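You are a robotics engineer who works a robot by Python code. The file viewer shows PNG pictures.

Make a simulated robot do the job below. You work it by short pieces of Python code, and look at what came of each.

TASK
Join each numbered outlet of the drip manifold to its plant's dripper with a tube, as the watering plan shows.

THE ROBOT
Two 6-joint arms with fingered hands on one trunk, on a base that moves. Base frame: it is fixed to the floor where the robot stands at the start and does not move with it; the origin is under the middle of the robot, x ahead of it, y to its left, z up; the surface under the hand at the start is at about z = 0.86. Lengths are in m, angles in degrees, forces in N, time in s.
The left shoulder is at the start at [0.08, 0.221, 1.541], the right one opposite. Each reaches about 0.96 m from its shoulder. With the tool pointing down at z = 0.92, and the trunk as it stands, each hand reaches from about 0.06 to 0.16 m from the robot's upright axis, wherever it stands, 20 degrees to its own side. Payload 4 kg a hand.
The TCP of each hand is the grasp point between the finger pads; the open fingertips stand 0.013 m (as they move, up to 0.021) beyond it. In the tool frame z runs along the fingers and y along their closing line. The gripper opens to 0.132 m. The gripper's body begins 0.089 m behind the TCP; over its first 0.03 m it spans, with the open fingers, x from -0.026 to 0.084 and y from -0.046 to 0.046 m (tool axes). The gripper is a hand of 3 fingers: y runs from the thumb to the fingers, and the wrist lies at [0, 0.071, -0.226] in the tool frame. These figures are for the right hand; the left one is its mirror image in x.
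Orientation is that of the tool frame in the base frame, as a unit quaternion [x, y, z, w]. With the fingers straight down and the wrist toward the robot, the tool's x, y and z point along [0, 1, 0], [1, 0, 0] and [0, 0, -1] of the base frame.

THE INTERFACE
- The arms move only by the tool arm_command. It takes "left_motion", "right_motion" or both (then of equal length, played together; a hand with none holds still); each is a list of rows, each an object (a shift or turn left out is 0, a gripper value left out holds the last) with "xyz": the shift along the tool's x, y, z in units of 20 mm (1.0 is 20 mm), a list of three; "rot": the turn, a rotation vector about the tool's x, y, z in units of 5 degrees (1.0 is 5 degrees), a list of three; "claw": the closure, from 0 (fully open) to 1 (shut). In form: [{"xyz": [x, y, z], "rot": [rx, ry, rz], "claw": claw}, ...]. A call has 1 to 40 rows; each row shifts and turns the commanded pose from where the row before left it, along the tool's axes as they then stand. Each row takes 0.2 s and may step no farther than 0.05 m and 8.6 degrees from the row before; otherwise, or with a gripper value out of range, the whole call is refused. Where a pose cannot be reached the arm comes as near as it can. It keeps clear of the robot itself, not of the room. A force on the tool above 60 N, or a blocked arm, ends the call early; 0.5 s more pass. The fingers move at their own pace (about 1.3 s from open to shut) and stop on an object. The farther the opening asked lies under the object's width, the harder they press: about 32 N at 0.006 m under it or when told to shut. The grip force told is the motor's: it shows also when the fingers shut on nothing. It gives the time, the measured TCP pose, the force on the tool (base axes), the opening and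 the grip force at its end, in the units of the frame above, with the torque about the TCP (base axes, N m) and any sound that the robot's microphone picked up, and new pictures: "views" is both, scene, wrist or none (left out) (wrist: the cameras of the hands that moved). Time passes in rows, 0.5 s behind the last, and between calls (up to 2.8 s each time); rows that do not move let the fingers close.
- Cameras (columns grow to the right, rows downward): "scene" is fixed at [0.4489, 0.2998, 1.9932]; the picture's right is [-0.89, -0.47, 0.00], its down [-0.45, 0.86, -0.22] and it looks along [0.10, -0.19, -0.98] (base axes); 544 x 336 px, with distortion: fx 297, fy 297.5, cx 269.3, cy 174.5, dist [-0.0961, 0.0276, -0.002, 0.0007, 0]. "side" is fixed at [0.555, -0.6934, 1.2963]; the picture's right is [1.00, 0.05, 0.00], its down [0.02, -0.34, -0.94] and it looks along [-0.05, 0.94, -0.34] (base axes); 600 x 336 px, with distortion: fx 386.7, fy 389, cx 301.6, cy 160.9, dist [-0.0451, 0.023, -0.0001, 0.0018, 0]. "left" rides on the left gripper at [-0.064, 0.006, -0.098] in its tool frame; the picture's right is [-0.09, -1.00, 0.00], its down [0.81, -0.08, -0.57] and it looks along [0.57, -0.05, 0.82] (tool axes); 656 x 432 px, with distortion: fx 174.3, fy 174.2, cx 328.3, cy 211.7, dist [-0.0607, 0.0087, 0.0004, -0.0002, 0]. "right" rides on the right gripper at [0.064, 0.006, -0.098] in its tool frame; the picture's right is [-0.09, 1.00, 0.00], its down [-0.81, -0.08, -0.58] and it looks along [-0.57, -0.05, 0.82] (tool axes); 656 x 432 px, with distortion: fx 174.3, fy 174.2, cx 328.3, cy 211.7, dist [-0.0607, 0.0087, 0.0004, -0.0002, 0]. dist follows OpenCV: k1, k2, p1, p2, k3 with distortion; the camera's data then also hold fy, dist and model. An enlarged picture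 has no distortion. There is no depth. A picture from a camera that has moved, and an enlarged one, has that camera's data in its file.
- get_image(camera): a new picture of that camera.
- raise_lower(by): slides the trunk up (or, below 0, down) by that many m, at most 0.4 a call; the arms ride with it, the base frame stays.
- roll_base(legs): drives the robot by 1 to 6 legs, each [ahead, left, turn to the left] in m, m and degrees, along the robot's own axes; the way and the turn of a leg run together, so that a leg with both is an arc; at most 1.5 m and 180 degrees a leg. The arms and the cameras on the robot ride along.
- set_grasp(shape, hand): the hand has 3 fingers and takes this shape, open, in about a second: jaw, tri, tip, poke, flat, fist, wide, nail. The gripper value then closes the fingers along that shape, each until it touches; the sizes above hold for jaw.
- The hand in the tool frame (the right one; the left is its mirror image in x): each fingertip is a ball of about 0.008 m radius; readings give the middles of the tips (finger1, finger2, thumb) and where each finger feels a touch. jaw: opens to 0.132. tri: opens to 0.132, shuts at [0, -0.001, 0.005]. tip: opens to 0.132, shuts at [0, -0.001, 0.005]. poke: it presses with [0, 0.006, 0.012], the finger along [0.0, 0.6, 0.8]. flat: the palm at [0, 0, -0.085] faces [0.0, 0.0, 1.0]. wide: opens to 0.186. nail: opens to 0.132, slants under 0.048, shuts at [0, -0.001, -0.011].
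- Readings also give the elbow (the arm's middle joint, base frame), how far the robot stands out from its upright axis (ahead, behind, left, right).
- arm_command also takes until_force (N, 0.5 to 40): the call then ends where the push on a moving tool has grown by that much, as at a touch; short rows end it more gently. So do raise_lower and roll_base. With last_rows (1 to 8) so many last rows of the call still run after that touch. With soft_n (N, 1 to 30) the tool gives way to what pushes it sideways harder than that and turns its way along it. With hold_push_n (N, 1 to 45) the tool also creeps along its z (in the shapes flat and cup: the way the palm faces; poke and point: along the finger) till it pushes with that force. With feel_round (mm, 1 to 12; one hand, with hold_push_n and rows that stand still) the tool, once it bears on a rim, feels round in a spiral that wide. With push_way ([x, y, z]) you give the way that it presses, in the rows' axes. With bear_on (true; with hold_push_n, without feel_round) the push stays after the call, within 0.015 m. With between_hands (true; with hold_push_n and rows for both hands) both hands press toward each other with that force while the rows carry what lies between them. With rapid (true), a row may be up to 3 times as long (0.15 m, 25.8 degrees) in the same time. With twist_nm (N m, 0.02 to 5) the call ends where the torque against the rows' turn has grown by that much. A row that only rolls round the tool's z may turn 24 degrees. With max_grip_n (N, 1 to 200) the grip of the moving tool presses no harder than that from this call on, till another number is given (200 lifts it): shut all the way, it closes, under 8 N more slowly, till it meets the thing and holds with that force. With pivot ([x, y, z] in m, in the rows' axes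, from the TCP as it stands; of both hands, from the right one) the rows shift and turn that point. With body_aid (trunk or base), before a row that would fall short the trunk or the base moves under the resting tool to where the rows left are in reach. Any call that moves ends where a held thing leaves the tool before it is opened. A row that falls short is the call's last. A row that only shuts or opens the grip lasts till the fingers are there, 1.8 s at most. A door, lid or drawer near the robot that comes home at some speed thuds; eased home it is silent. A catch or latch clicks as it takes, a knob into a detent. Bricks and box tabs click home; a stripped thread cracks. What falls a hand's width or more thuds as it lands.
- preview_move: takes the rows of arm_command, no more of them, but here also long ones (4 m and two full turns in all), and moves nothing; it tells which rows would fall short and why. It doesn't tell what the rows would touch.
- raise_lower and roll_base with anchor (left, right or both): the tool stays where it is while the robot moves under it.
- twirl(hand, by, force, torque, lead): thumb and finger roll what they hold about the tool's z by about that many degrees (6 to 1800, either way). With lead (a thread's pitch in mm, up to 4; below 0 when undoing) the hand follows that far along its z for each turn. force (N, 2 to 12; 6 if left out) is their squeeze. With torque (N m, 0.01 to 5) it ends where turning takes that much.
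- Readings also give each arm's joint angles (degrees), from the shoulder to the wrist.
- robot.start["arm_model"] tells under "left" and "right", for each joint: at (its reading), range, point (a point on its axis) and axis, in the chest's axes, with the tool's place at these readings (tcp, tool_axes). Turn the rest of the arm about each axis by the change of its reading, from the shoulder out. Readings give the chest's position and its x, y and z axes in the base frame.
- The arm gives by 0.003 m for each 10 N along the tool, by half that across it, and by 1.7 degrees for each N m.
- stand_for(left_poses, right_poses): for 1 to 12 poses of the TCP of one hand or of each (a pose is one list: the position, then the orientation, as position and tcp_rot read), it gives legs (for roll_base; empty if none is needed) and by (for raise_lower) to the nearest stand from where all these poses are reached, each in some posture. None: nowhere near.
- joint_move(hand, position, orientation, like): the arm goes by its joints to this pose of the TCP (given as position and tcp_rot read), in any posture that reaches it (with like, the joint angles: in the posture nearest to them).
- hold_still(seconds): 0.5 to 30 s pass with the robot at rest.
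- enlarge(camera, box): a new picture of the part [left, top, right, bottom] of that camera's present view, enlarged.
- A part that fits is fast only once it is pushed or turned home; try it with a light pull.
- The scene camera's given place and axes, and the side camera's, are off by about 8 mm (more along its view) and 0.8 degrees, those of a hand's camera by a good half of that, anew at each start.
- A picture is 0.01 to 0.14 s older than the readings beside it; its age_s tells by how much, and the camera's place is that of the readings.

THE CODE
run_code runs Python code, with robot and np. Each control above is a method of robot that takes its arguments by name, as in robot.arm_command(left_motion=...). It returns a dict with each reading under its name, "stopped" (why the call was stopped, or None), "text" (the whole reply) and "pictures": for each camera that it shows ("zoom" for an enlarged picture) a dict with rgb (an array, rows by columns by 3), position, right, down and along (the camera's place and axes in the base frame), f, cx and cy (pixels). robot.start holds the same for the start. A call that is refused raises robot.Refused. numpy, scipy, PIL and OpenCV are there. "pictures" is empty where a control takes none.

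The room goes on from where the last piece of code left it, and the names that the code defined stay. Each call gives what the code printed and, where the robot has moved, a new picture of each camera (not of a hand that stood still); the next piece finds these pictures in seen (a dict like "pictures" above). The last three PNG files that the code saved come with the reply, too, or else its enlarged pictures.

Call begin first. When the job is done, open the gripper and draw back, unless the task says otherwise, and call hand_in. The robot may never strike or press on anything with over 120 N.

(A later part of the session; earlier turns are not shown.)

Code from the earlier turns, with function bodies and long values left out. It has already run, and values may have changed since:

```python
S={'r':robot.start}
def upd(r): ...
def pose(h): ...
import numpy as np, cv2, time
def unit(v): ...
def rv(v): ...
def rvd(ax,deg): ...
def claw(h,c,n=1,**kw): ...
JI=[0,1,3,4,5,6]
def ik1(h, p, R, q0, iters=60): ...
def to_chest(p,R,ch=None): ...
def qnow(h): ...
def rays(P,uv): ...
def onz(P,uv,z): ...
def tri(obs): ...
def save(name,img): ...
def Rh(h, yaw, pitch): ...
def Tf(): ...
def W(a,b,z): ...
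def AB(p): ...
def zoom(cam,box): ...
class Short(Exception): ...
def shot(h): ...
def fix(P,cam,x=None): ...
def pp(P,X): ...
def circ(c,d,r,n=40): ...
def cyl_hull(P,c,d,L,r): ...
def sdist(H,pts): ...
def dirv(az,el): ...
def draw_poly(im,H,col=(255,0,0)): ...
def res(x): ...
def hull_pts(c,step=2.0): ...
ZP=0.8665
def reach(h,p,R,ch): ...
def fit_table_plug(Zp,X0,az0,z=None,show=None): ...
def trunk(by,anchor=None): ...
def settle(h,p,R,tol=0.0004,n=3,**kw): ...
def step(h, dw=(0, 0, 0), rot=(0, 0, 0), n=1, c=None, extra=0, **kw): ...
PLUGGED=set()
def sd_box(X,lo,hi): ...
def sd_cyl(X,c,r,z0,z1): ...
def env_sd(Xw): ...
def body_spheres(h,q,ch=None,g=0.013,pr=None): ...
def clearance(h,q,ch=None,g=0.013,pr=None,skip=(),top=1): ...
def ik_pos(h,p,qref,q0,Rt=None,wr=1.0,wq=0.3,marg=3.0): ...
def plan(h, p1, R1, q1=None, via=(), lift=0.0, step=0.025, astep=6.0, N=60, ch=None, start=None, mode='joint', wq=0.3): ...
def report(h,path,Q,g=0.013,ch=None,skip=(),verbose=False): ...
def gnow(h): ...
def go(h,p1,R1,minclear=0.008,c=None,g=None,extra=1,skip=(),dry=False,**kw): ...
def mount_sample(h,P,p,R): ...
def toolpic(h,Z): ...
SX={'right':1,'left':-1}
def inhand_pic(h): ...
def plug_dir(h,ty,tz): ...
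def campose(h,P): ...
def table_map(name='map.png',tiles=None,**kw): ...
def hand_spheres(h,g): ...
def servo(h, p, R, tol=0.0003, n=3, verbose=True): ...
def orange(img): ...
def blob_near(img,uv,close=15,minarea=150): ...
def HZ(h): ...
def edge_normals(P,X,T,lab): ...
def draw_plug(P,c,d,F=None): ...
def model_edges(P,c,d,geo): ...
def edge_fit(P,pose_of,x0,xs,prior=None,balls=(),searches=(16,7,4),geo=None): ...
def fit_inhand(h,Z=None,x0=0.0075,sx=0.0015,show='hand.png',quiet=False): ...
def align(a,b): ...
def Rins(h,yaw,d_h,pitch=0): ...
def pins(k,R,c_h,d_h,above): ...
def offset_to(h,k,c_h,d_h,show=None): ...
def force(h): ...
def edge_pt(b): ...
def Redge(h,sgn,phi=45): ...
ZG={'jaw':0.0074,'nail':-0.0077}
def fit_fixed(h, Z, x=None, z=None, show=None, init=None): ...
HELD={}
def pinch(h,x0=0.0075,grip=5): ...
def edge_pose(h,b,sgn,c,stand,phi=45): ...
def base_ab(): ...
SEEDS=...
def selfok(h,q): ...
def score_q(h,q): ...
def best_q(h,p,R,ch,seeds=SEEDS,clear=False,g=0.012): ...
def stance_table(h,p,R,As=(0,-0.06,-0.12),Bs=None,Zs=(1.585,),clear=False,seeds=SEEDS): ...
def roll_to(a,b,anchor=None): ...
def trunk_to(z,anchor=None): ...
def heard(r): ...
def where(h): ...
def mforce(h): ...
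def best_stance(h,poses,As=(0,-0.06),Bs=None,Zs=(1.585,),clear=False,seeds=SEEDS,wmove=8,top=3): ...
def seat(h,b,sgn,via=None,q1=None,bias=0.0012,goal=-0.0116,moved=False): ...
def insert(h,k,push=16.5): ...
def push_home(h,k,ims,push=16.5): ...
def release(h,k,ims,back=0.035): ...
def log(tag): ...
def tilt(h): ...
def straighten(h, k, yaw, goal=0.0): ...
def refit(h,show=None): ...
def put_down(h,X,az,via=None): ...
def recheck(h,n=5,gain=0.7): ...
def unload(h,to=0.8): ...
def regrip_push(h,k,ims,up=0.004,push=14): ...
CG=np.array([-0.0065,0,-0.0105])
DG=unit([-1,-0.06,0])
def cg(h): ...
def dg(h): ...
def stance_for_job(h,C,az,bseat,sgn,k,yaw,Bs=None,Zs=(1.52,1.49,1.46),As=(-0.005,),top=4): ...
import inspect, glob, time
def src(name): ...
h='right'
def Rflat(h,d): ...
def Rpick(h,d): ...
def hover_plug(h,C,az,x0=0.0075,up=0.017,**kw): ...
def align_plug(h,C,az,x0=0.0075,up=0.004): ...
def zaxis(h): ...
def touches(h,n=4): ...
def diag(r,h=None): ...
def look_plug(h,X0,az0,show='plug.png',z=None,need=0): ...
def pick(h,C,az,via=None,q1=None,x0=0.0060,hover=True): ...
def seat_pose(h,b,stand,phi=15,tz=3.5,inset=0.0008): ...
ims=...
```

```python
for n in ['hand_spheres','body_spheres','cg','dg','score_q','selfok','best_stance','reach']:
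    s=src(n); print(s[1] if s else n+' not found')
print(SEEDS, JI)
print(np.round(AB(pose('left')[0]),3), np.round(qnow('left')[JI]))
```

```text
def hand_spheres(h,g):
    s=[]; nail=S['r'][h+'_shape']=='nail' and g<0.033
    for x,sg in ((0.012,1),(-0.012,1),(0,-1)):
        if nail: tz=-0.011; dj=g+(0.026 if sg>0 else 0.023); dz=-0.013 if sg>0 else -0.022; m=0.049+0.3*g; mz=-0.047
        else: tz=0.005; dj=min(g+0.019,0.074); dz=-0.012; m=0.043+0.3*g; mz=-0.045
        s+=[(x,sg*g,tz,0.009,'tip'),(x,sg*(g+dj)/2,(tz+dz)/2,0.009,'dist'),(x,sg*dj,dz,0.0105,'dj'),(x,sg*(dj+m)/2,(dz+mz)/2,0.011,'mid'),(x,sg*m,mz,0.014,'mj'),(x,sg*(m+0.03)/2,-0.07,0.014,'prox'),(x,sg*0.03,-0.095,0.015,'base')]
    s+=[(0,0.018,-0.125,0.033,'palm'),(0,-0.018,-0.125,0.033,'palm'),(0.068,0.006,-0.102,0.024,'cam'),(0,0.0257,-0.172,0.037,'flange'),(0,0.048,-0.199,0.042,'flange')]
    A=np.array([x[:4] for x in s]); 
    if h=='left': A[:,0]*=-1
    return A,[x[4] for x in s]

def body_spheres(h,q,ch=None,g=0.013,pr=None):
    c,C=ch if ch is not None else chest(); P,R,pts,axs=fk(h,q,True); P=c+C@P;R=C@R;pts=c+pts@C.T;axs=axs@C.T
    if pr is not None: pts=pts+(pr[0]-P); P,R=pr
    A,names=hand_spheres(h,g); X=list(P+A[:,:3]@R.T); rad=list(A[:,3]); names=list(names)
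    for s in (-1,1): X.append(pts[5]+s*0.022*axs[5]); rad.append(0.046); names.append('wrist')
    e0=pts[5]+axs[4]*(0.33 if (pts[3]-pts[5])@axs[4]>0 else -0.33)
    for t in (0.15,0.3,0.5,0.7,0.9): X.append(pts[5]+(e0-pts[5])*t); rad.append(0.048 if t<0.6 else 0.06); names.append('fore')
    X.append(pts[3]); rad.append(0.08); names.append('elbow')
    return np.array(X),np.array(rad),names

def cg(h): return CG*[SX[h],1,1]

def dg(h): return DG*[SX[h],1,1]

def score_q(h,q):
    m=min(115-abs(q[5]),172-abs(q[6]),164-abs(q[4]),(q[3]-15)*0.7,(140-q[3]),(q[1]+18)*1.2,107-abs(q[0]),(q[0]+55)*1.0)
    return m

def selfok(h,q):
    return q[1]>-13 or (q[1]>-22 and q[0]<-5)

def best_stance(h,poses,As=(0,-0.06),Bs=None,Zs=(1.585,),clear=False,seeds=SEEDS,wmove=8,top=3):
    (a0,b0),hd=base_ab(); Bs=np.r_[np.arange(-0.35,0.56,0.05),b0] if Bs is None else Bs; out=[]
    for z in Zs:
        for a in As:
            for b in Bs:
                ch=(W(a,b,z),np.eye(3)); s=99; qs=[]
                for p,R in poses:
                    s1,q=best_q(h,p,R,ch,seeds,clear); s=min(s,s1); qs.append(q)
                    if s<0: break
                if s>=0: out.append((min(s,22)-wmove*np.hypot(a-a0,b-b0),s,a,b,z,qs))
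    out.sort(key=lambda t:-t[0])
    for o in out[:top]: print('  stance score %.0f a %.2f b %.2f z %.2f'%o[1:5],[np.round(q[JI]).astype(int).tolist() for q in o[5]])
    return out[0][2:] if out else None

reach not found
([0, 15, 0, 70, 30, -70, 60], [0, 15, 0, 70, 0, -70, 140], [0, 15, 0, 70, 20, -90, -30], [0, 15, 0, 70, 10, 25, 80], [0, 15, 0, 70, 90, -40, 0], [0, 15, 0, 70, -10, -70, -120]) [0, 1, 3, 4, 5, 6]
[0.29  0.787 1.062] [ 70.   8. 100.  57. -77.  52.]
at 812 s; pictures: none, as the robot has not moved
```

```python
r=upd(robot.set_grasp(shape='nail',hand='left')); claw('left',0.8,n=2,max_grip_n=5); print(S['r']['left_fingertips'])
def ins_table(h,k,yaws,b,z=1.49,extra=(),seeds=None):
    old=set(PLUGGED); PLUGGED.update(extra); ch=(W(-0.005,b,z),np.eye(3))
    for yaw in yaws:
        Ri=Rins(h,yaw,dg(h)); p=pins(k,Ri,cg(h),dg(h),-0.008); s,q=best_q(h,p,Ri,ch,SEEDS[3:5] if seeds is None else seeds,True)
        if q is None: print(yaw,'no ik'); continue
        print(yaw,'%.0f'%s,np.round(q[JI]).astype(int),[x for x in clearance(h,q,ch,0.012,(p,Ri),top=5) if x[1]!=k][:4])
    PLUGGED.clear(); PLUGGED.update(old)
print(CG,DG, gnow('right'))
ins_table('left','o9',(-8,0,8,16,24),0.043+0.02)
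ins_table('left','o9',(8,16,24),0.043-0.1)
ins_table('left','o6',(-20,-12,-8,0),0.193+0.08)
```

```text
[[-0.0128, 0.0214, -0.0118], [0.0115, 0.0209, -0.0118], [-0.0005, -0.0221, -0.012]]
[-0.0065  0.     -0.0105] [-0.9982 -0.0599  0.    ] 0.02
-8 18 [-35  13  46 -26  31 110] [(-0.005, 'po8', 'dj'), (-0.0014, 'o8', 'dj'), (0.0079, 'o10', 'dj'), (0.0102, 'manifold', 'mj')]
0 16 [-39  15  43  -2  29  89] [(-0.0023, 'po8', 'dj'), (-0.0009, 'o8', 'dj'), (0.0066, 'o10', 'mid'), (0.0115, 'manifold', 'mj')]
8 12 [-43  18  38  21  33  70] [(0.0013, 'o8', 'dj'), (0.002, 'po8', 'dj'), (0.0055, 'o10', 'mid'), (0.0127, 'manifold', 'mid')]
16 9 [-46  25  27  35  41  60] [(0.0031, 'o10', 'mj'), (0.005, 'o8', 'dj'), (0.007, 'po8', 'dj'), (0.0103, 'table', 'wrist')]
24 no ik
8 25 [-27   7  55 -10  26  97] [(0.0013, 'o8', 'dj'), (0.002, 'po8', 'dj'), (0.0055, 'o10', 'mid'), (0.0127, 'manifold', 'mid')]
16 22 [-32   9  52  17  28  73] [(0.0031, 'o10', 'mj'), (0.005, 'o8', 'dj'), (0.007, 'po8', 'dj'), (0.0127, 'manifold', 'tip')]
24 13 [-36  13  47  37  34  56] [(0.0022, 'o10', 'mj'), (0.0089, 'table', 'wrist'), (0.0095, 'o8', 'dj'), (0.0123, 'po8', 'dj')]
-20 13 [-36  19  37 -41  39 121] [(-0.0015, 'o5', 'mid'), (0.0085, 'table', 'wrist'), (0.0087, 'po7', 'dj'), (0.0103, 'manifold', 'mj')]
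-12 15 [-40  20  36 -22  34 106] [(-0.0015, 'o5', 'dj'), (0.0038, 'po7', 'dj'), (0.0086, 'o7', 'dj'), (0.0103, 'manifold', 'mj')]
-8 13 [-42  21  34 -11  33  97] [(-0.0015, 'o5', 'dj'), (0.0016, 'po7', 'dj'), (0.0076, 'o7', 'dj'), (0.0104, 'manifold', 'mj')]
0 9 [-46  25  27  10  36  80] [(-0.0021, 'po7', 'dj'), (-0.0009, 'o5', 'dj'), (0.0063, 'o7', 'mid'), (0.0116, 'manifold', 'mj')]
at 815 s; pictures: scene, left, side
```

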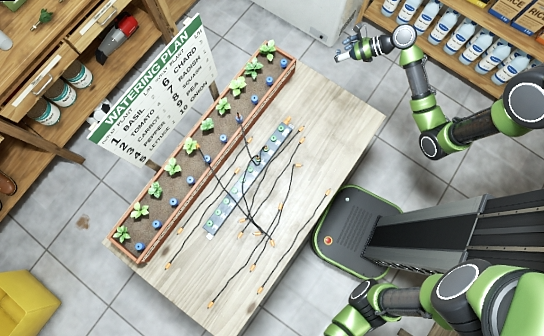

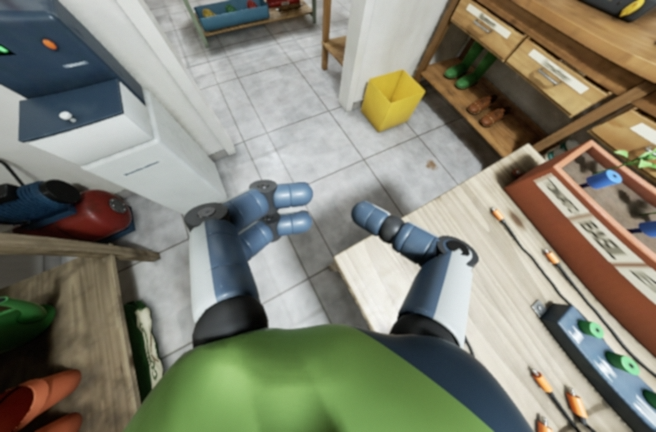

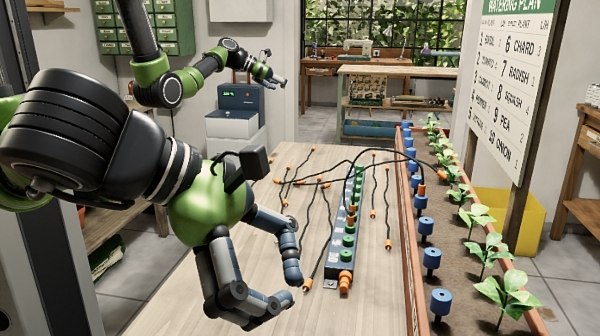

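```python
h='right'
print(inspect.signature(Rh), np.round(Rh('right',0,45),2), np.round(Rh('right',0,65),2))
Rg=Rh(h,-20,65); pg=W(.69,.29,.975)
Rl=Rpick(h,dirv(np.radians(82),0))
st=best_stance(h,[(pg,Rg),(W(.60,.30,1.2),Rg),(W(.38,.14,1.15),Rh(h,-60,80)),(W(.38,-.14,.87),Rl)],As=(-0.005,-0.06),Bs=np.arange(0.1,0.45,0.05),Zs=(1.585,1.52))
```

```text
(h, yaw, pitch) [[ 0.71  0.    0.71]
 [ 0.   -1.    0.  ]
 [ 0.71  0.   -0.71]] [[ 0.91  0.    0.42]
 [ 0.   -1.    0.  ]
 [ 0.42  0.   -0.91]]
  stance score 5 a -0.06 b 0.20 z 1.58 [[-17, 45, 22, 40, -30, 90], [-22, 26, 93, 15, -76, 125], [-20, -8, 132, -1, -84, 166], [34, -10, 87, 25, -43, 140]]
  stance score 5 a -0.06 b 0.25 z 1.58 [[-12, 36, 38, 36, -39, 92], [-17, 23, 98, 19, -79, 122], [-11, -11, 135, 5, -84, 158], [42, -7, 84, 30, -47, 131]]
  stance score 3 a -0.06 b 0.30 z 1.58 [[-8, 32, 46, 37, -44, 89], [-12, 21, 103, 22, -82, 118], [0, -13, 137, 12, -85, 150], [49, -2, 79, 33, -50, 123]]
at 815 s; pictures: none, as the robot has not moved
```

```python
try:
    trunk_to(1.585); roll_to(-0.02,0.30)
    claw(h,0.7,n=2)
    go(h,pg-Rg[:,2]*0.085+W(-.01,0,0),Rg,via=[W(.60,.12,1.17),W(.62,.28,1.14)])
except Short as e: print('SHORT',e)
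P1=fix(shot(h),h); save('a.png',P1['rgb'])
```

```text
base [-0.019  0.301] -0.1 None
rows 20 start (0.228, 'pd7', 'dj') min (0.1033, 'd4', 'tip') at 20 end (0.1033, 'd4', 'tip') margin 28 q [-11  14  86  26 -62 108]
at 825 s; pictures: scene, right, left, side, a.png
```

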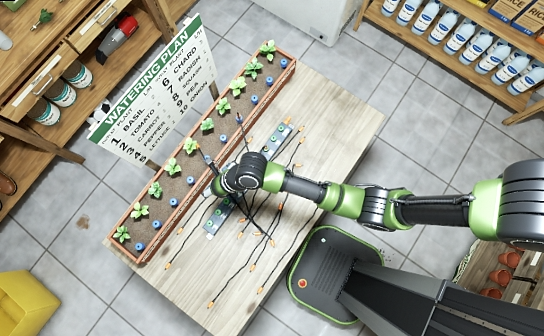

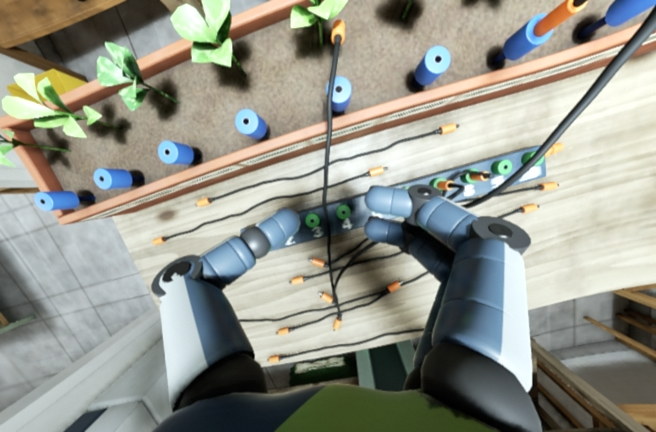

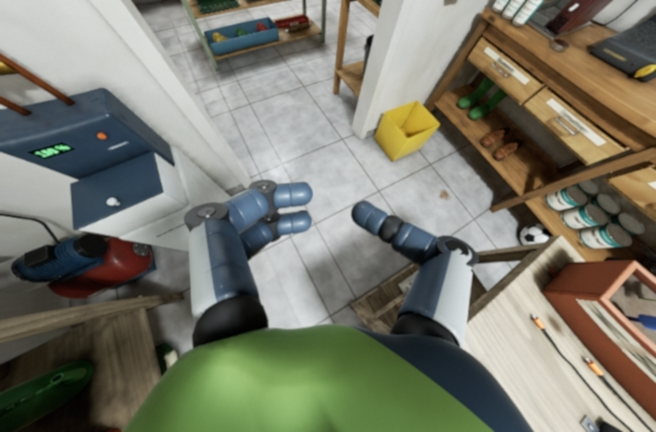

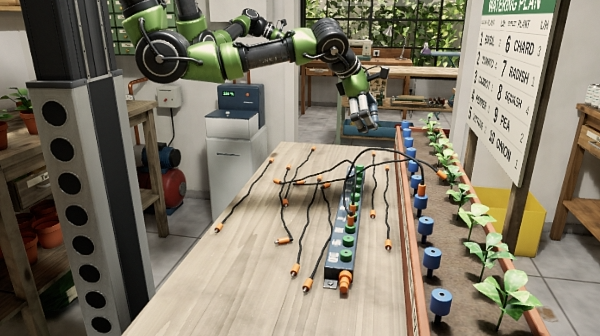

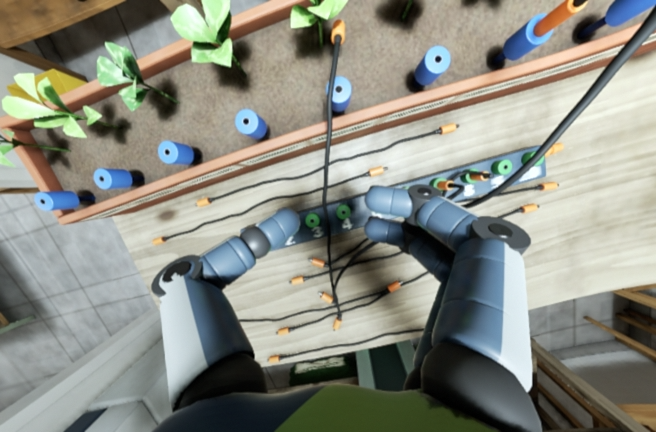

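```python
Zs=fix(zoom('side',[330,130,460,210]),'side'); save('a.png',Zs['rgb']); print(Zs['rgb'].shape)
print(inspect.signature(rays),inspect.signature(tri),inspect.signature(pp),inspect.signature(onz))
```

```text
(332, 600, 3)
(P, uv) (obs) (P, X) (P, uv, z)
at 825 s; pictures: a.png
```

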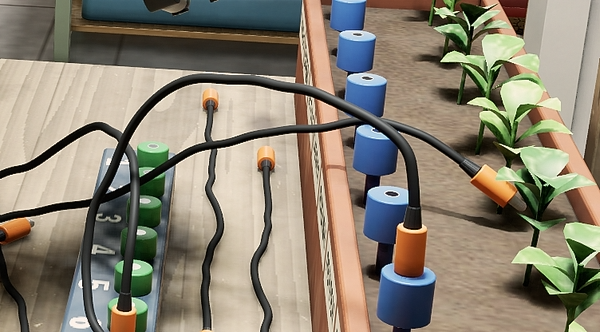

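```python
code='''
def ray1(P,uv):
    X=onz(P,np.array([uv],float),float(P['position'][2])-0.1) ; X=np.array(X).reshape(-1,3)[0]; return unit(X-np.array(P['position']))
def tube3d(PA,polyA,PB,uvB):
    o=np.array(PB['position']); d=ray1(PB,uvB); ts=np.arange(0.03,1.6,0.0005); X=o+ts[:,None]*d; U=pp(PA,X)
    pa=np.array(polyA,float); best=np.full(len(X),1e9)
    for p,q in zip(pa[:-1],pa[1:]):
        s=np.clip((U-p)@(q-p)/((q-p)@(q-p)),0,1); best=np.minimum(best,np.linalg.norm(U-p-s[:,None]*(q-p),axis=1))
    best[(X-np.array(PA['position']))@np.array(PA['along'])<0.02]=1e9
    i=np.nanargmin(best); return X[i],best[i]
'''
open('lib34.py','a').write(code); exec(code)
polyA=[(336,50),(330,85),(329,130),(326,170),(324,215),(328,250),(333,290)]
for uv in [(470,168),(420,135),(370,122),(300,128),(250,135),(200,148),(160,172),(100,200),(20,214)]:
    X,e=tube3d(P1,polyA,Zs,uv); print(uv,np.round(AB(X),4),round(e,1))
```

```text
(470, 168) [0.7929 0.2585 0.9726] 15.1
(420, 135) [0.7649 0.2613 0.9891] 0.2
(370, 122) [0.7388 0.273  0.9908] 0.2
(300, 128) [0.7017 0.2862 0.98  ] 0.0
(250, 135) [0.6742 0.2976 0.9696] 0.2
(200, 148) [0.6458 0.3083 0.9554] 0.1
(160, 172) [0.6226 0.3177 0.9345] 0.1
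(100, 200) [0.5862 0.327  0.9093] 0.1
(20, 214) [0.5347 0.3376 0.8912] 0.0
at 825 s; pictures: none, as the robot has not moved
```

```python
Rg=Rh(h,-29.5,68); Xt=W(.678,.296,.971); pg=Xt+Rg[:,2]*0.024
try:
    go(h,pg-Rg[:,2]*0.05,Rg,minclear=0.004)
    go(h,pg,Rg,minclear=0.003,step=0.01)
    claw(h,1.0,n=5,max_grip_n=5); diag(S['r']); a=shot(h)['rgb']
    step(h,W(-.012,0,0)+[0,0,0.045],n=8,extra=1); diag(S['r']); save('a.png',a)
except Short as e: print('SHORT',e)
```

```text
rows 3 start (0.1049, 'd4', 'tip') min (0.0434, 'd4', 'dj') at 3 end (0.0434, 'd4', 'dj') margin 57 q [-12  20  70  22 -50 115]
rows 6 start (0.0432, 'd4', 'dj') min (0.0044, 'planter', 'dj') at 6 end (0.0044, 'planter', 'dj') margin 53 q [-11  24  55  28 -41 107]
   F [ 0.  -0.1 -0. ] grip 5.4 gap 0.0 tips [[11.4, 4.9, -11.7], [-11.9, 5.3, -11.6], [0.1, -3.4, -13.3]] [[11.1, 6.6, -12.7], [-10.5, 7.0, -12.3], [-1.7, -4.4, -13.9]]
   F [ 0.  -0.1 -0. ] grip 5.2 gap 0.0 tips [[11.4, 4.9, -11.7], [-11.9, 5.3, -11.6], [0.1, -3.4, -13.3]] [[11.1, 6.6, -12.7], [-10.5, 7.0, -12.3], [-1.7, -4.4, -13.9]]
at 832 s; pictures: scene, right, side, a.png
```

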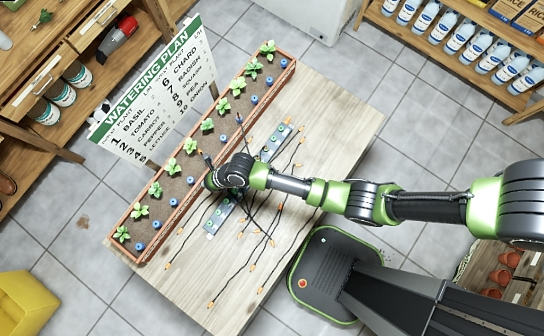

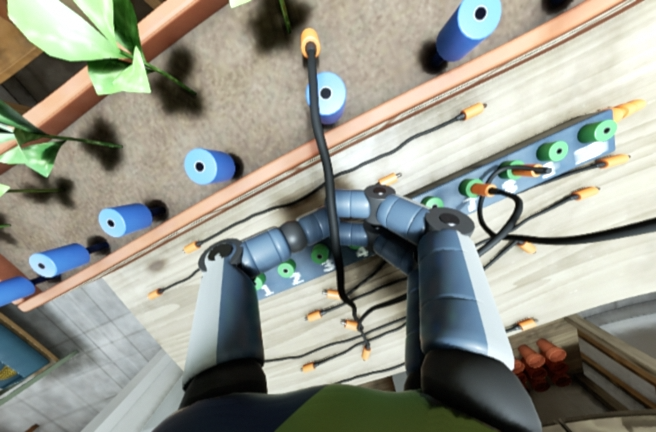

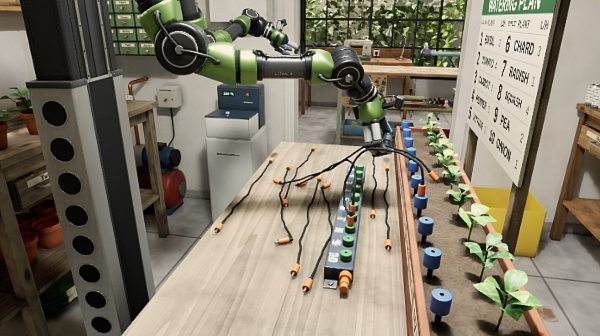

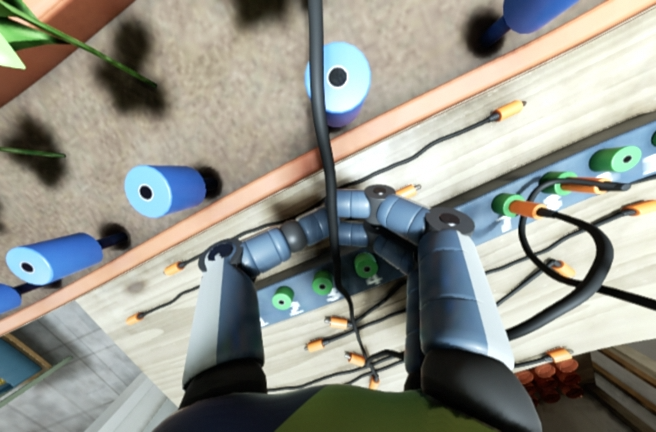

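```python
try:
    go(h,W(.64,.305,1.10),Rg,step=0.015); a=shot('side')['rgb']
    go(h,W(.54,.34,1.21),Rh(h,-35,70),step=0.015,extra=4); save('a.png',a)
except Short as e: print('SHORT',e)
```

```text
rows 9 start (0.0409, 'planter', 'tip') min (0.0508, 'd5', 'tip') at 1 end (0.1428, 'plants', 'tip') margin 47 q [-14  16  93  17 -67 125]
rows 10 start (0.1456, 'plants', 'dj') min (0.1587, 'plants', 'dj') at 1 end (0.2819, 'plants', 'dj') margin 28 q [-24  14 117   6 -87 144]
at 842 s; pictures: scene, right, side, a.png
```

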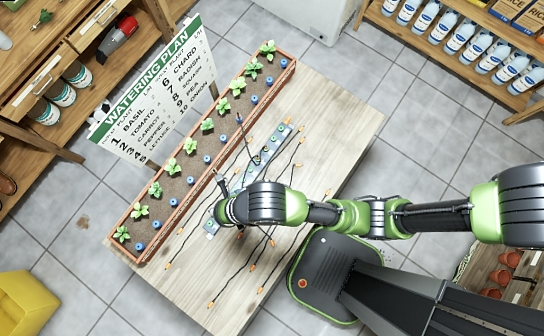

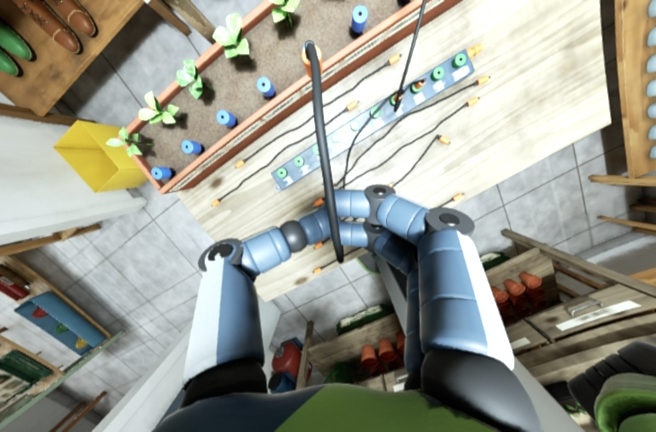

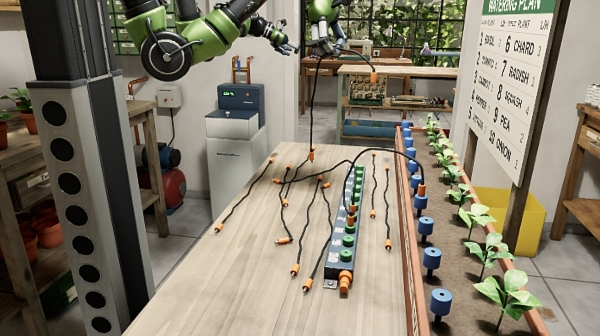

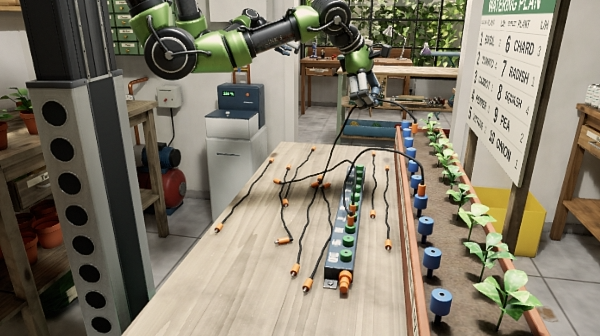

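```python
try:
    step(h,[0,0,0.03],n=3)
    roll_to(-0.08,0.25)
    R1=Rh(h,-85,72); R2=Rh(h,-98,85)
    go(h,W(.395,.145,1.20),R1,step=0.015,astep=4,extra=5)
    a=shot('side')['rgb']; save('a.png',a)
except Short as e: print('SHORT',e)
```

```text
base [-0.086  0.25 ] -0.1 None
rows 57 start (0.3177, 'table', 'elbow') min (0.2816, 'table', 'wrist') at 31 end (0.3206, 'po7', 'dj') margin 8 q [-21   1 132 156  95  -1]
SHORT right hand would fall short: row 30, 31, 32, 33, 34, 35, 36, 37, 38, 39, 40 (row 30: joint 4 at its end (1 is at the shoulder); short by 0.002 m and 18.0 degrees; another posture of the arm reaches the last pose; with body_aid the robot looks for a place from which the rows are in reach)
right fingertips at the last pose, as now bent (base frame): [[0.425, 0.118, 1.214], [0.432, 0.141, 1.211], [0.432, 0.13, 1.222]]
at 849 s; pictures: scene, right, left, side
```

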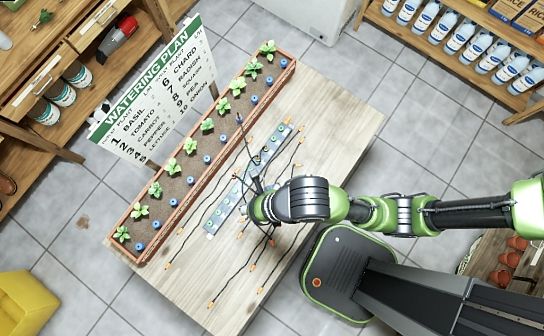

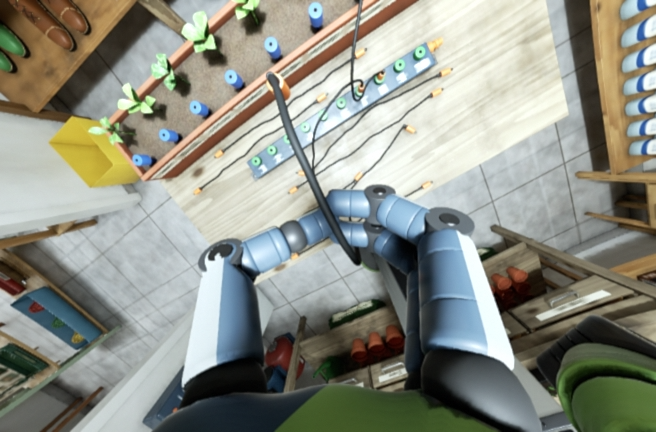

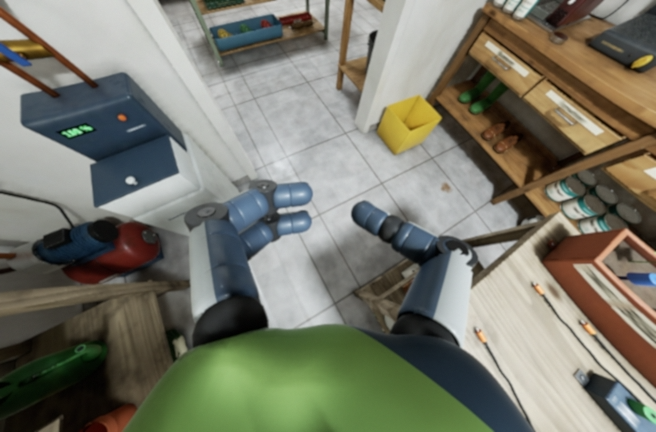

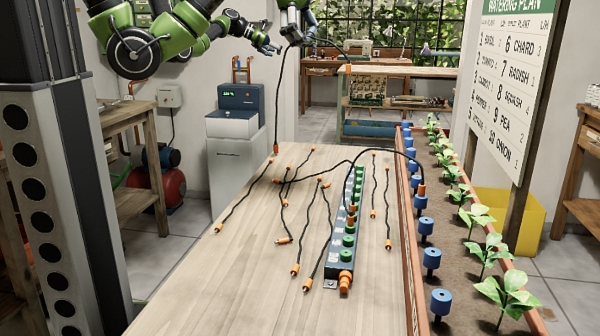

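```python
try:
    R1=Rh(h,-50,68)
    go(h,W(.405,.14,1.20),R1,step=0.015,astep=4,extra=5)
    a=shot('side')['rgb']; save('a.png',a)
except Short as e: print('SHORT',e)
```

```text
rows 12 start (0.3177, 'table', 'elbow') min (0.3162, 'table', 'elbow') at 2 end (0.3224, 'po7', 'tip') margin 10 q [-13  -4 137   2 -88 146]
at 853 s; pictures: scene, right, side, a.png
```

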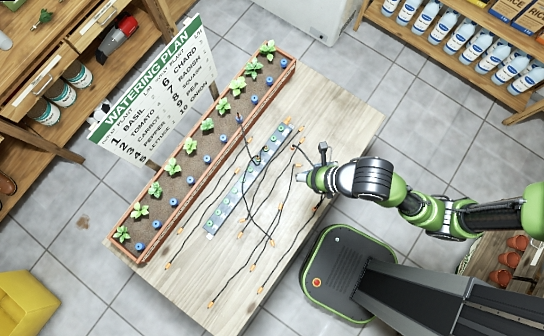

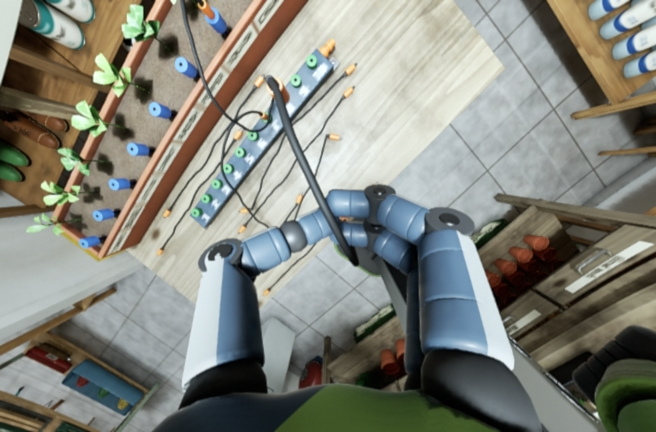

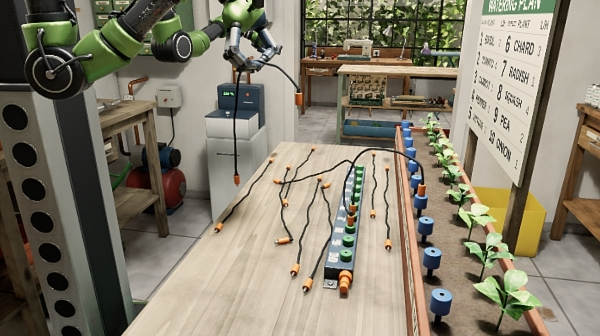

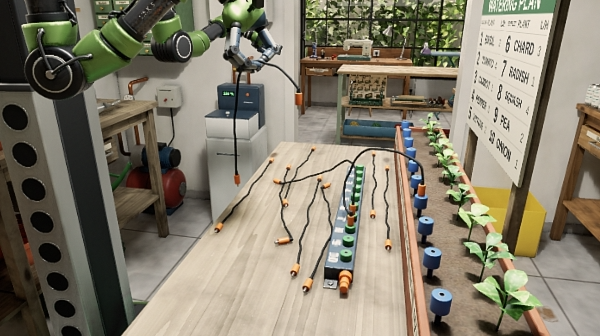

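```python
Ps=fix(shot('side'),'side'); o=np.array(Ps['position']); dd=ray1(Ps,(237,187)); t=(0.16-AB(o)[1])/AB(dd)[1]; tip=AB(o+dd*t); print(np.round(tip,3))
p0=AB(pose(h)[0]); L=p0[2]-tip[2]; print(L)
da=0.385-tip[0]
pts=[W(p0[0]+da,p0[1]-0.29*np.sin(t),0.872+(L-0.012)*np.cos(t)**0.9) for t in np.radians([0,8,20,35,50,65])]
pe=W(p0[0]+da-0.01,p0[1]-0.29,0.94)
try:
    go(h,pe,Rh(h,-90,80),via=pts,step=0.014,astep=4,extra=2,N=100)
except Short as e: print('SHORT',e)
```

```text
[0.346 0.16  0.937]
0.26153511380726435
rows 33 start (0.3205, 'po7', 'tip') min (0.0787, 'table', 'tip') at 33 end (0.0787, 'table', 'tip') margin 13 q [ 34  -1  90  19 -52 135]
at 862 s; pictures: scene, right, side
```

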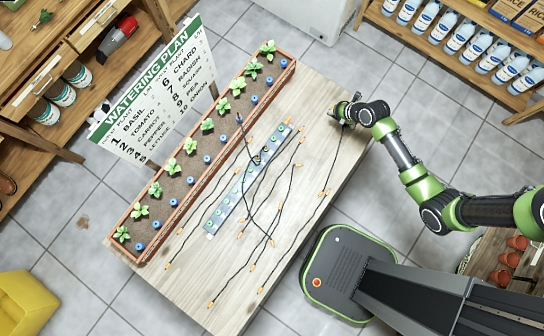

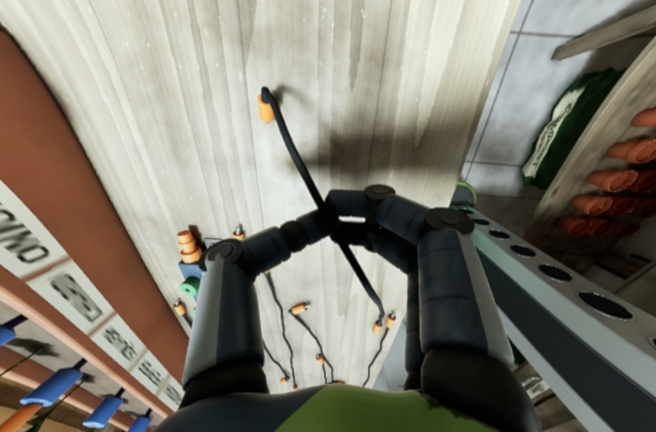

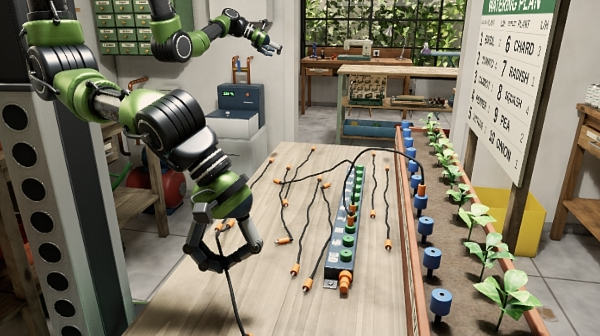

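```python
try:
    p0=AB(pose(h)[0])
    go(h,W(p0[0]-0.005,p0[1]+0.035,0.864),Rh(h,-85,90),via=[W(p0[0],p0[1]+0.005,0.925)],step=0.008,astep=4,minclear=0.003)
    a=shot(h)['rgb']; save('a.png',a)
    try: claw(h,0.55,n=5)
    except Short as e: print(e); claw(h,0.55,n=4)
    step(h,extra=2); b=shot(h)['rgb']; save('b.png',b)
    step(h,[0,0,0.05],n=5,extra=1)
except Short as e: print('SHORT',e)
```

```text
rows 12 start (0.0792, 'table', 'tip') min (0.005, 'table', 'tip') at 12 end (0.005, 'table', 'tip') margin 38 q [ 35   2  74  34 -49 123]
at 871 s; pictures: scene, right, side, a.png, b.png
```

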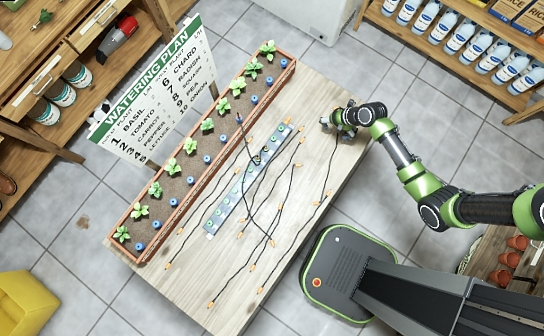

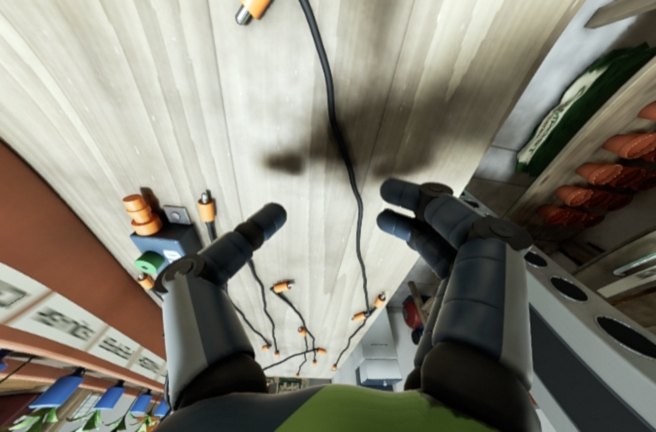

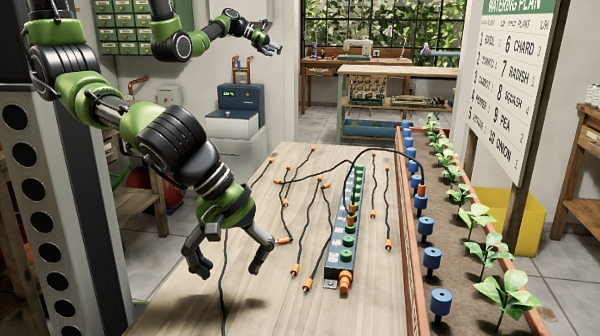

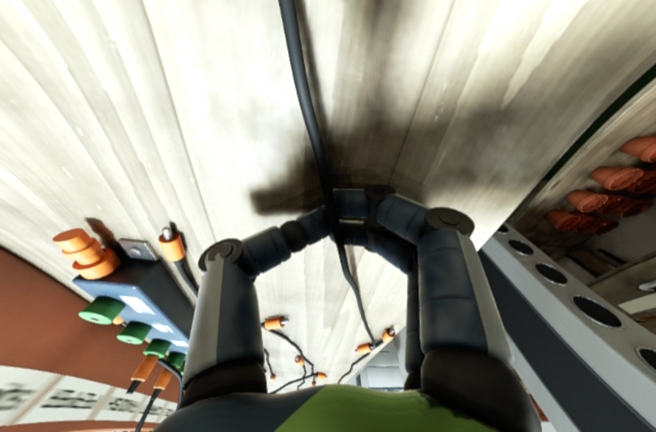

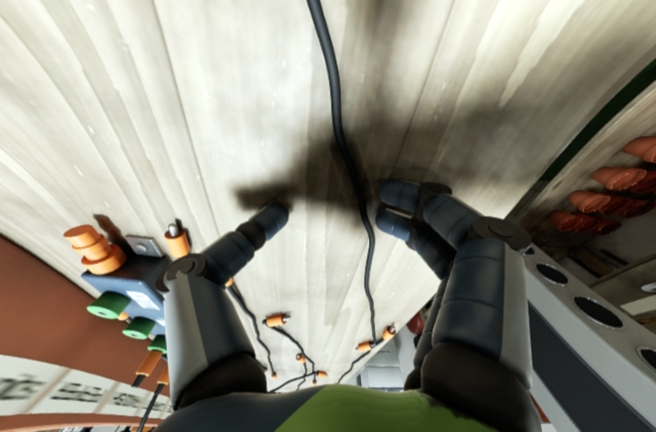

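```python
try:
    claw(h,0.8,n=2)
    go(h,W(.40,-.30,1.12),Rh(h,-40,45),via=[W(.43,-.13,1.0)])
except Short as e: print('SHORT',e)
table_map()
```

```text
rows 13 start (0.0535, 'table', 'tip') min (0.0774, 'table', 'tip') at 1 end (0.2492, 'table', 'dj') margin 27 q [ 66   0 108  55 -88  56]
at 876 s; pictures: scene, right, side, map.png
```

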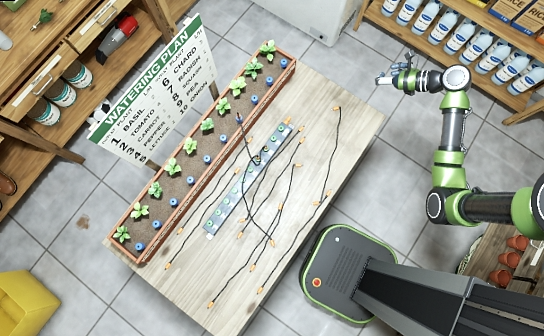

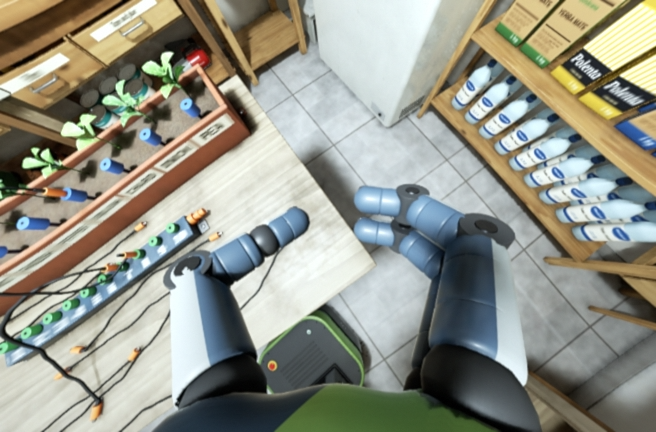

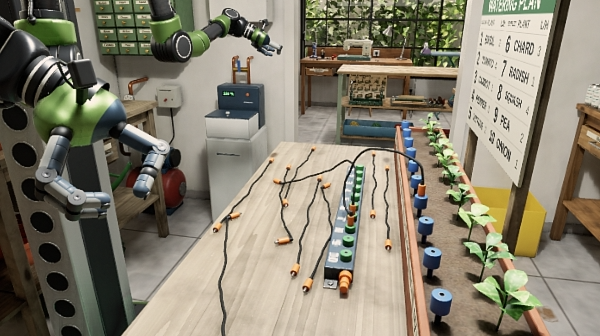

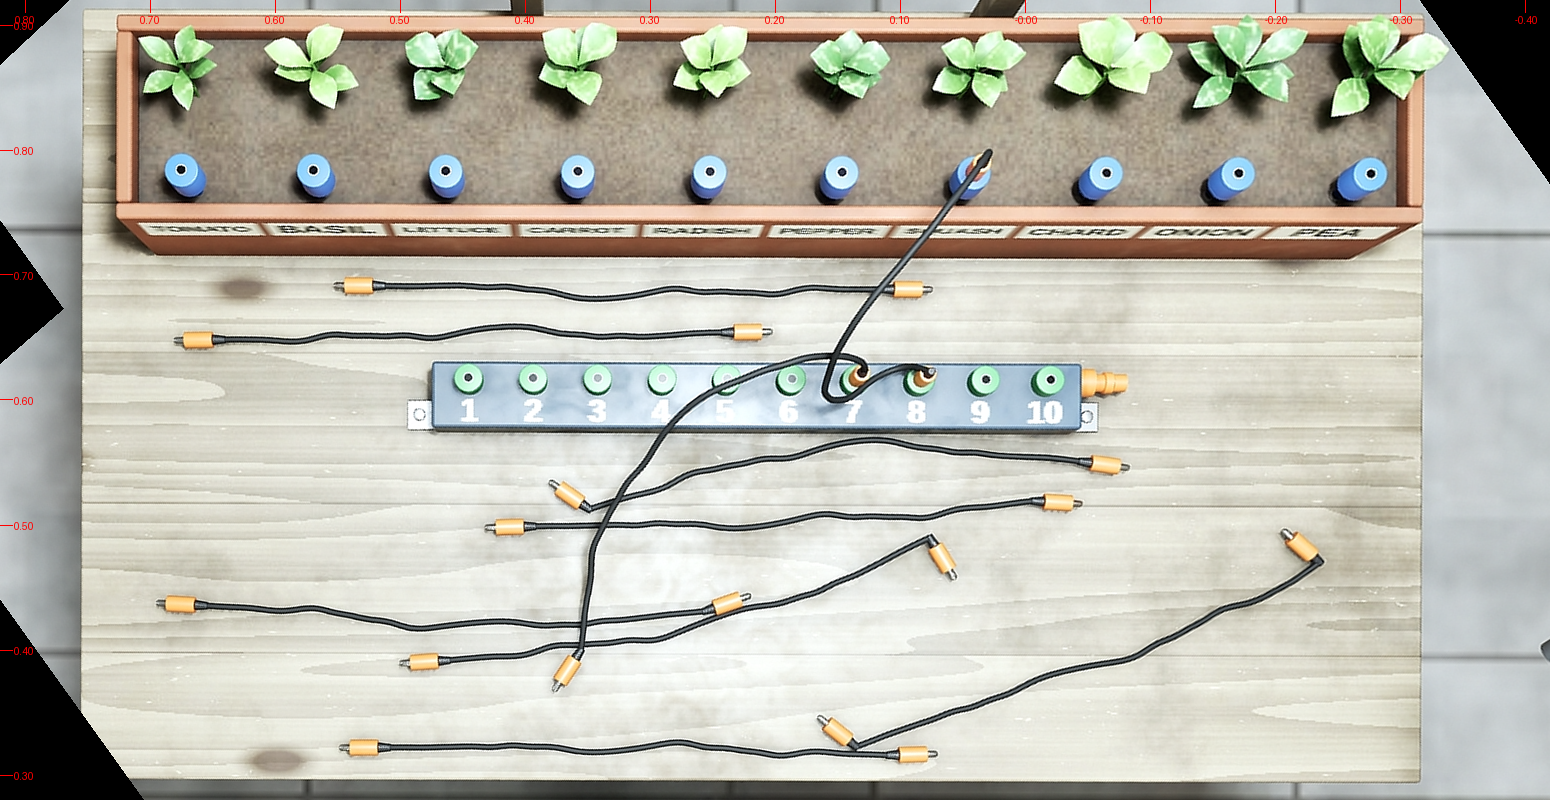

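```python
code='''
CG=np.array([-0.0065,0,-0.0115]); DG=unit(np.array([-1,-0.09,0.03]))
SEEDS2=([0,15,0,70,20,-60,130],[0,15,0,70,150,50,30],[0,15,0,70,10,25,80],[0,15,0,70,100,-35,-20],[0,15,0,70,30,-80,40],[0,15,0,70,-30,-50,-150],[0,15,0,70,-100,40,160])
def seat_pose(h,b,stand,phi=22,tz=2.5,inset=-0.002,generic=False):
    c,d=HELD[h] if (h in HELD and not generic) else (cg(h)+[0,0,0.004],dg(h)); A,B=Tf()
    R=Redge(h,SX[h],phi)@rvd([0,1,0],-tz*SX[h]); R=R@align(unit([d[0],d[1],0]),[np.sign(d[0]),0,0])
    c0=c-d*c[0]/d[0]
    return edge_pt(b)+A*inset+[0,0,0.0064+stand]-R@c0,R
def pick_pose(h,C,az): d=dirv(az,0); R=Rpick(h,d); return np.r_[C[:2],ZP]-R@np.array([-0.006*SX[h],0,ZG['nail']]),R
def ins_pose(h,k,yaw): Ri=Rins(h,yaw,dg(h)); return pins(k,Ri,cg(h),dg(h),-0.009),Ri
def all_q(h,p,R,ch,clear=False):
    pc,Rc=to_chest(p,R,ch); sh=np.array([0.074,-0.221*SX[h],0.0]); out=[]
    if np.linalg.norm(pc+Rc@np.array([0,0.0707,-0.2256])-sh)>0.725: return out
    q=None
    for q0 in SEEDS2[:4]:
        q1,e=ik1(h,pc,Rc,q0,20)
        if e<5e-4: q=q1; break
    if q is None: return out
    for k4,s5,k6 in ((0,1,0),(180,-1,180),(180,-1,-180),(-180,-1,180),(-180,-1,-180)):
        q2=q.copy(); q2[4]+=k4; q2[5]*=s5; q2[6]+=k6; s=score_q(h,q2)
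        if s>0:
            if clear: s=min(s,1500*clearance(h,q2,ch,0.012,skip=('tip','dist','dj','mid','mj','prox','base','palm','cam'))[0])
            out.append((s,q2))
    return out
def chain(h,poses,ch):
    sols=[all_q(h,p,R,ch,i==len(poses)-1) for i,(p,R) in enumerate(poses)]
    if not all(sols): return None
    import itertools; best=None
    for cb in itertools.product(*sols):
        s=min(x[0] for x in cb); tr=sum(np.abs(a[1]-b[1])[4:].max() for a,b in zip(cb[:-1],cb[1:])); v=min(s,20)-tr/25
        if best is None or v>best[0]: best=(v,s,tr,[x[1] for x in cb])
    return best
def find_stance(h,poses,Bs,Zs=(1.47,1.53),As=(-0.005,),top=5):
    out=[]
    for z in Zs:
        for a in As:
            for b in Bs:
                r=chain(h,poses,(W(a,b,z),np.eye(3)))
                if r: out.append((*r,a,b,z))
    out.sort(key=lambda t:-t[0])
    for o in out[:top]: print('  v %.0f s %.0f tr %.0f | a %.3f b %.2f z %.2f'%(*o[:3],*o[4:]),[np.round(q[JI]).astype(int).tolist() for q in o[3]])
    return out
'''
open('lib35.py','w').write(code); exec(code)
h='right'; C=W(.383,.367,ZP); az=np.radians(148-8)
t0=time.time()
out=find_stance(h,[pick_pose(h,C,az),seat_pose(h,.418,0),ins_pose(h,'d5',0)],np.arange(0.15,0.56,0.05),Zs=(1.42,1.47,1.53),top=8); print(time.time()-t0)
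```

```text
v 5 s 13 tr 209 | a -0.005 b 0.30 z 1.53 [[-33, -7, 92, 15, -47, 156], [-36, 13, 66, 121, 39, 73], [-2, 16, 53, 109, -40, -31]]
  v 4 s 12 tr 201 | a -0.005 b 0.30 z 1.47 [[-32, -8, 103, 13, -57, 159], [-36, 11, 79, 131, 46, 60], [-2, 11, 70, 94, -38, -11]]
  v 2 s 11 tr 214 | a -0.005 b 0.30 z 1.42 [[-32, -8, 111, 12, -65, 161], [-36, 11, 87, 136, 52, 51], [-2, 10, 80, 82, -38, 3]]
  v -0 s 8 tr 198 | a -0.005 b 0.35 z 1.53 [[-25, -12, 96, 21, -49, 146], [-31, 8, 73, 126, 36, 66], [5, 15, 54, 104, -46, -27]]
  v -1 s 8 tr 222 | a -0.005 b 0.25 z 1.53 [[-39, -2, 86, 10, -46, 164], [-40, 20, 56, 116, 41, 80], [-8, 18, 49, 115, -36, -36]]
  v -2 s 6 tr 204 | a -0.005 b 0.35 z 1.47 [[-25, -13, 107, 19, -58, 151], [-31, 6, 85, 135, 43, 53], [5, 10, 71, 92, -44, -10]]
  v -2 s 6 tr 197 | a -0.005 b 0.25 z 1.47 [[-39, -3, 97, 9, -56, 166], [-40, 17, 70, 127, 48, 66], [-8, 13, 67, 96, -32, -13]]
  v -2 s 7 tr 218 | a -0.005 b 0.35 z 1.42 [[-25, -12, 115, 17, -66, 153], [-31, 6, 94, 141, 49, 45], [5, 9, 81, 83, -45, 3]]
2.6192219257354736
at 876 s; pictures: none, as the robot has not moved
```

```python
try:
    roll_to(-0.005,0.29); trunk_to(1.52)
    R=Rpick(h,dirv(az,0))
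    go(h,W(.42,.2,1.08),Rh(h,-25,70),via=[W(.42,-.05,1.12)])
    hover_plug(h,C,az,x0=-0.002,up=0.03,q1=out[0][3][0],via=[W(.39,.36,0.99)])
    C,az,q,_=look_plug(h,C,az); print(np.round(AB(C),4),np.degrees(az),q)
except Short as e: print('SHORT',e)
```

```text
base [-0.001  0.286] -0.2 None
rows 20 start (0.1852, 'table', 'dj') min (0.1925, 'table', 'dj') at 1 end (0.2162, 'table', 'tip') margin 3 q [-11 -19 139  22 -82 123]
rows 12 start (0.2181, 'table', 'tip') min (0.0298, 'table', 'tip') at 12 end (0.0298, 'table', 'tip') margin 10 q [-36  -8 100  12 -53 162]
[0.3828 0.3651 0.8665] 138.13320949007274 90
at 887 s; pictures: scene, right, left, side, plug.png
```

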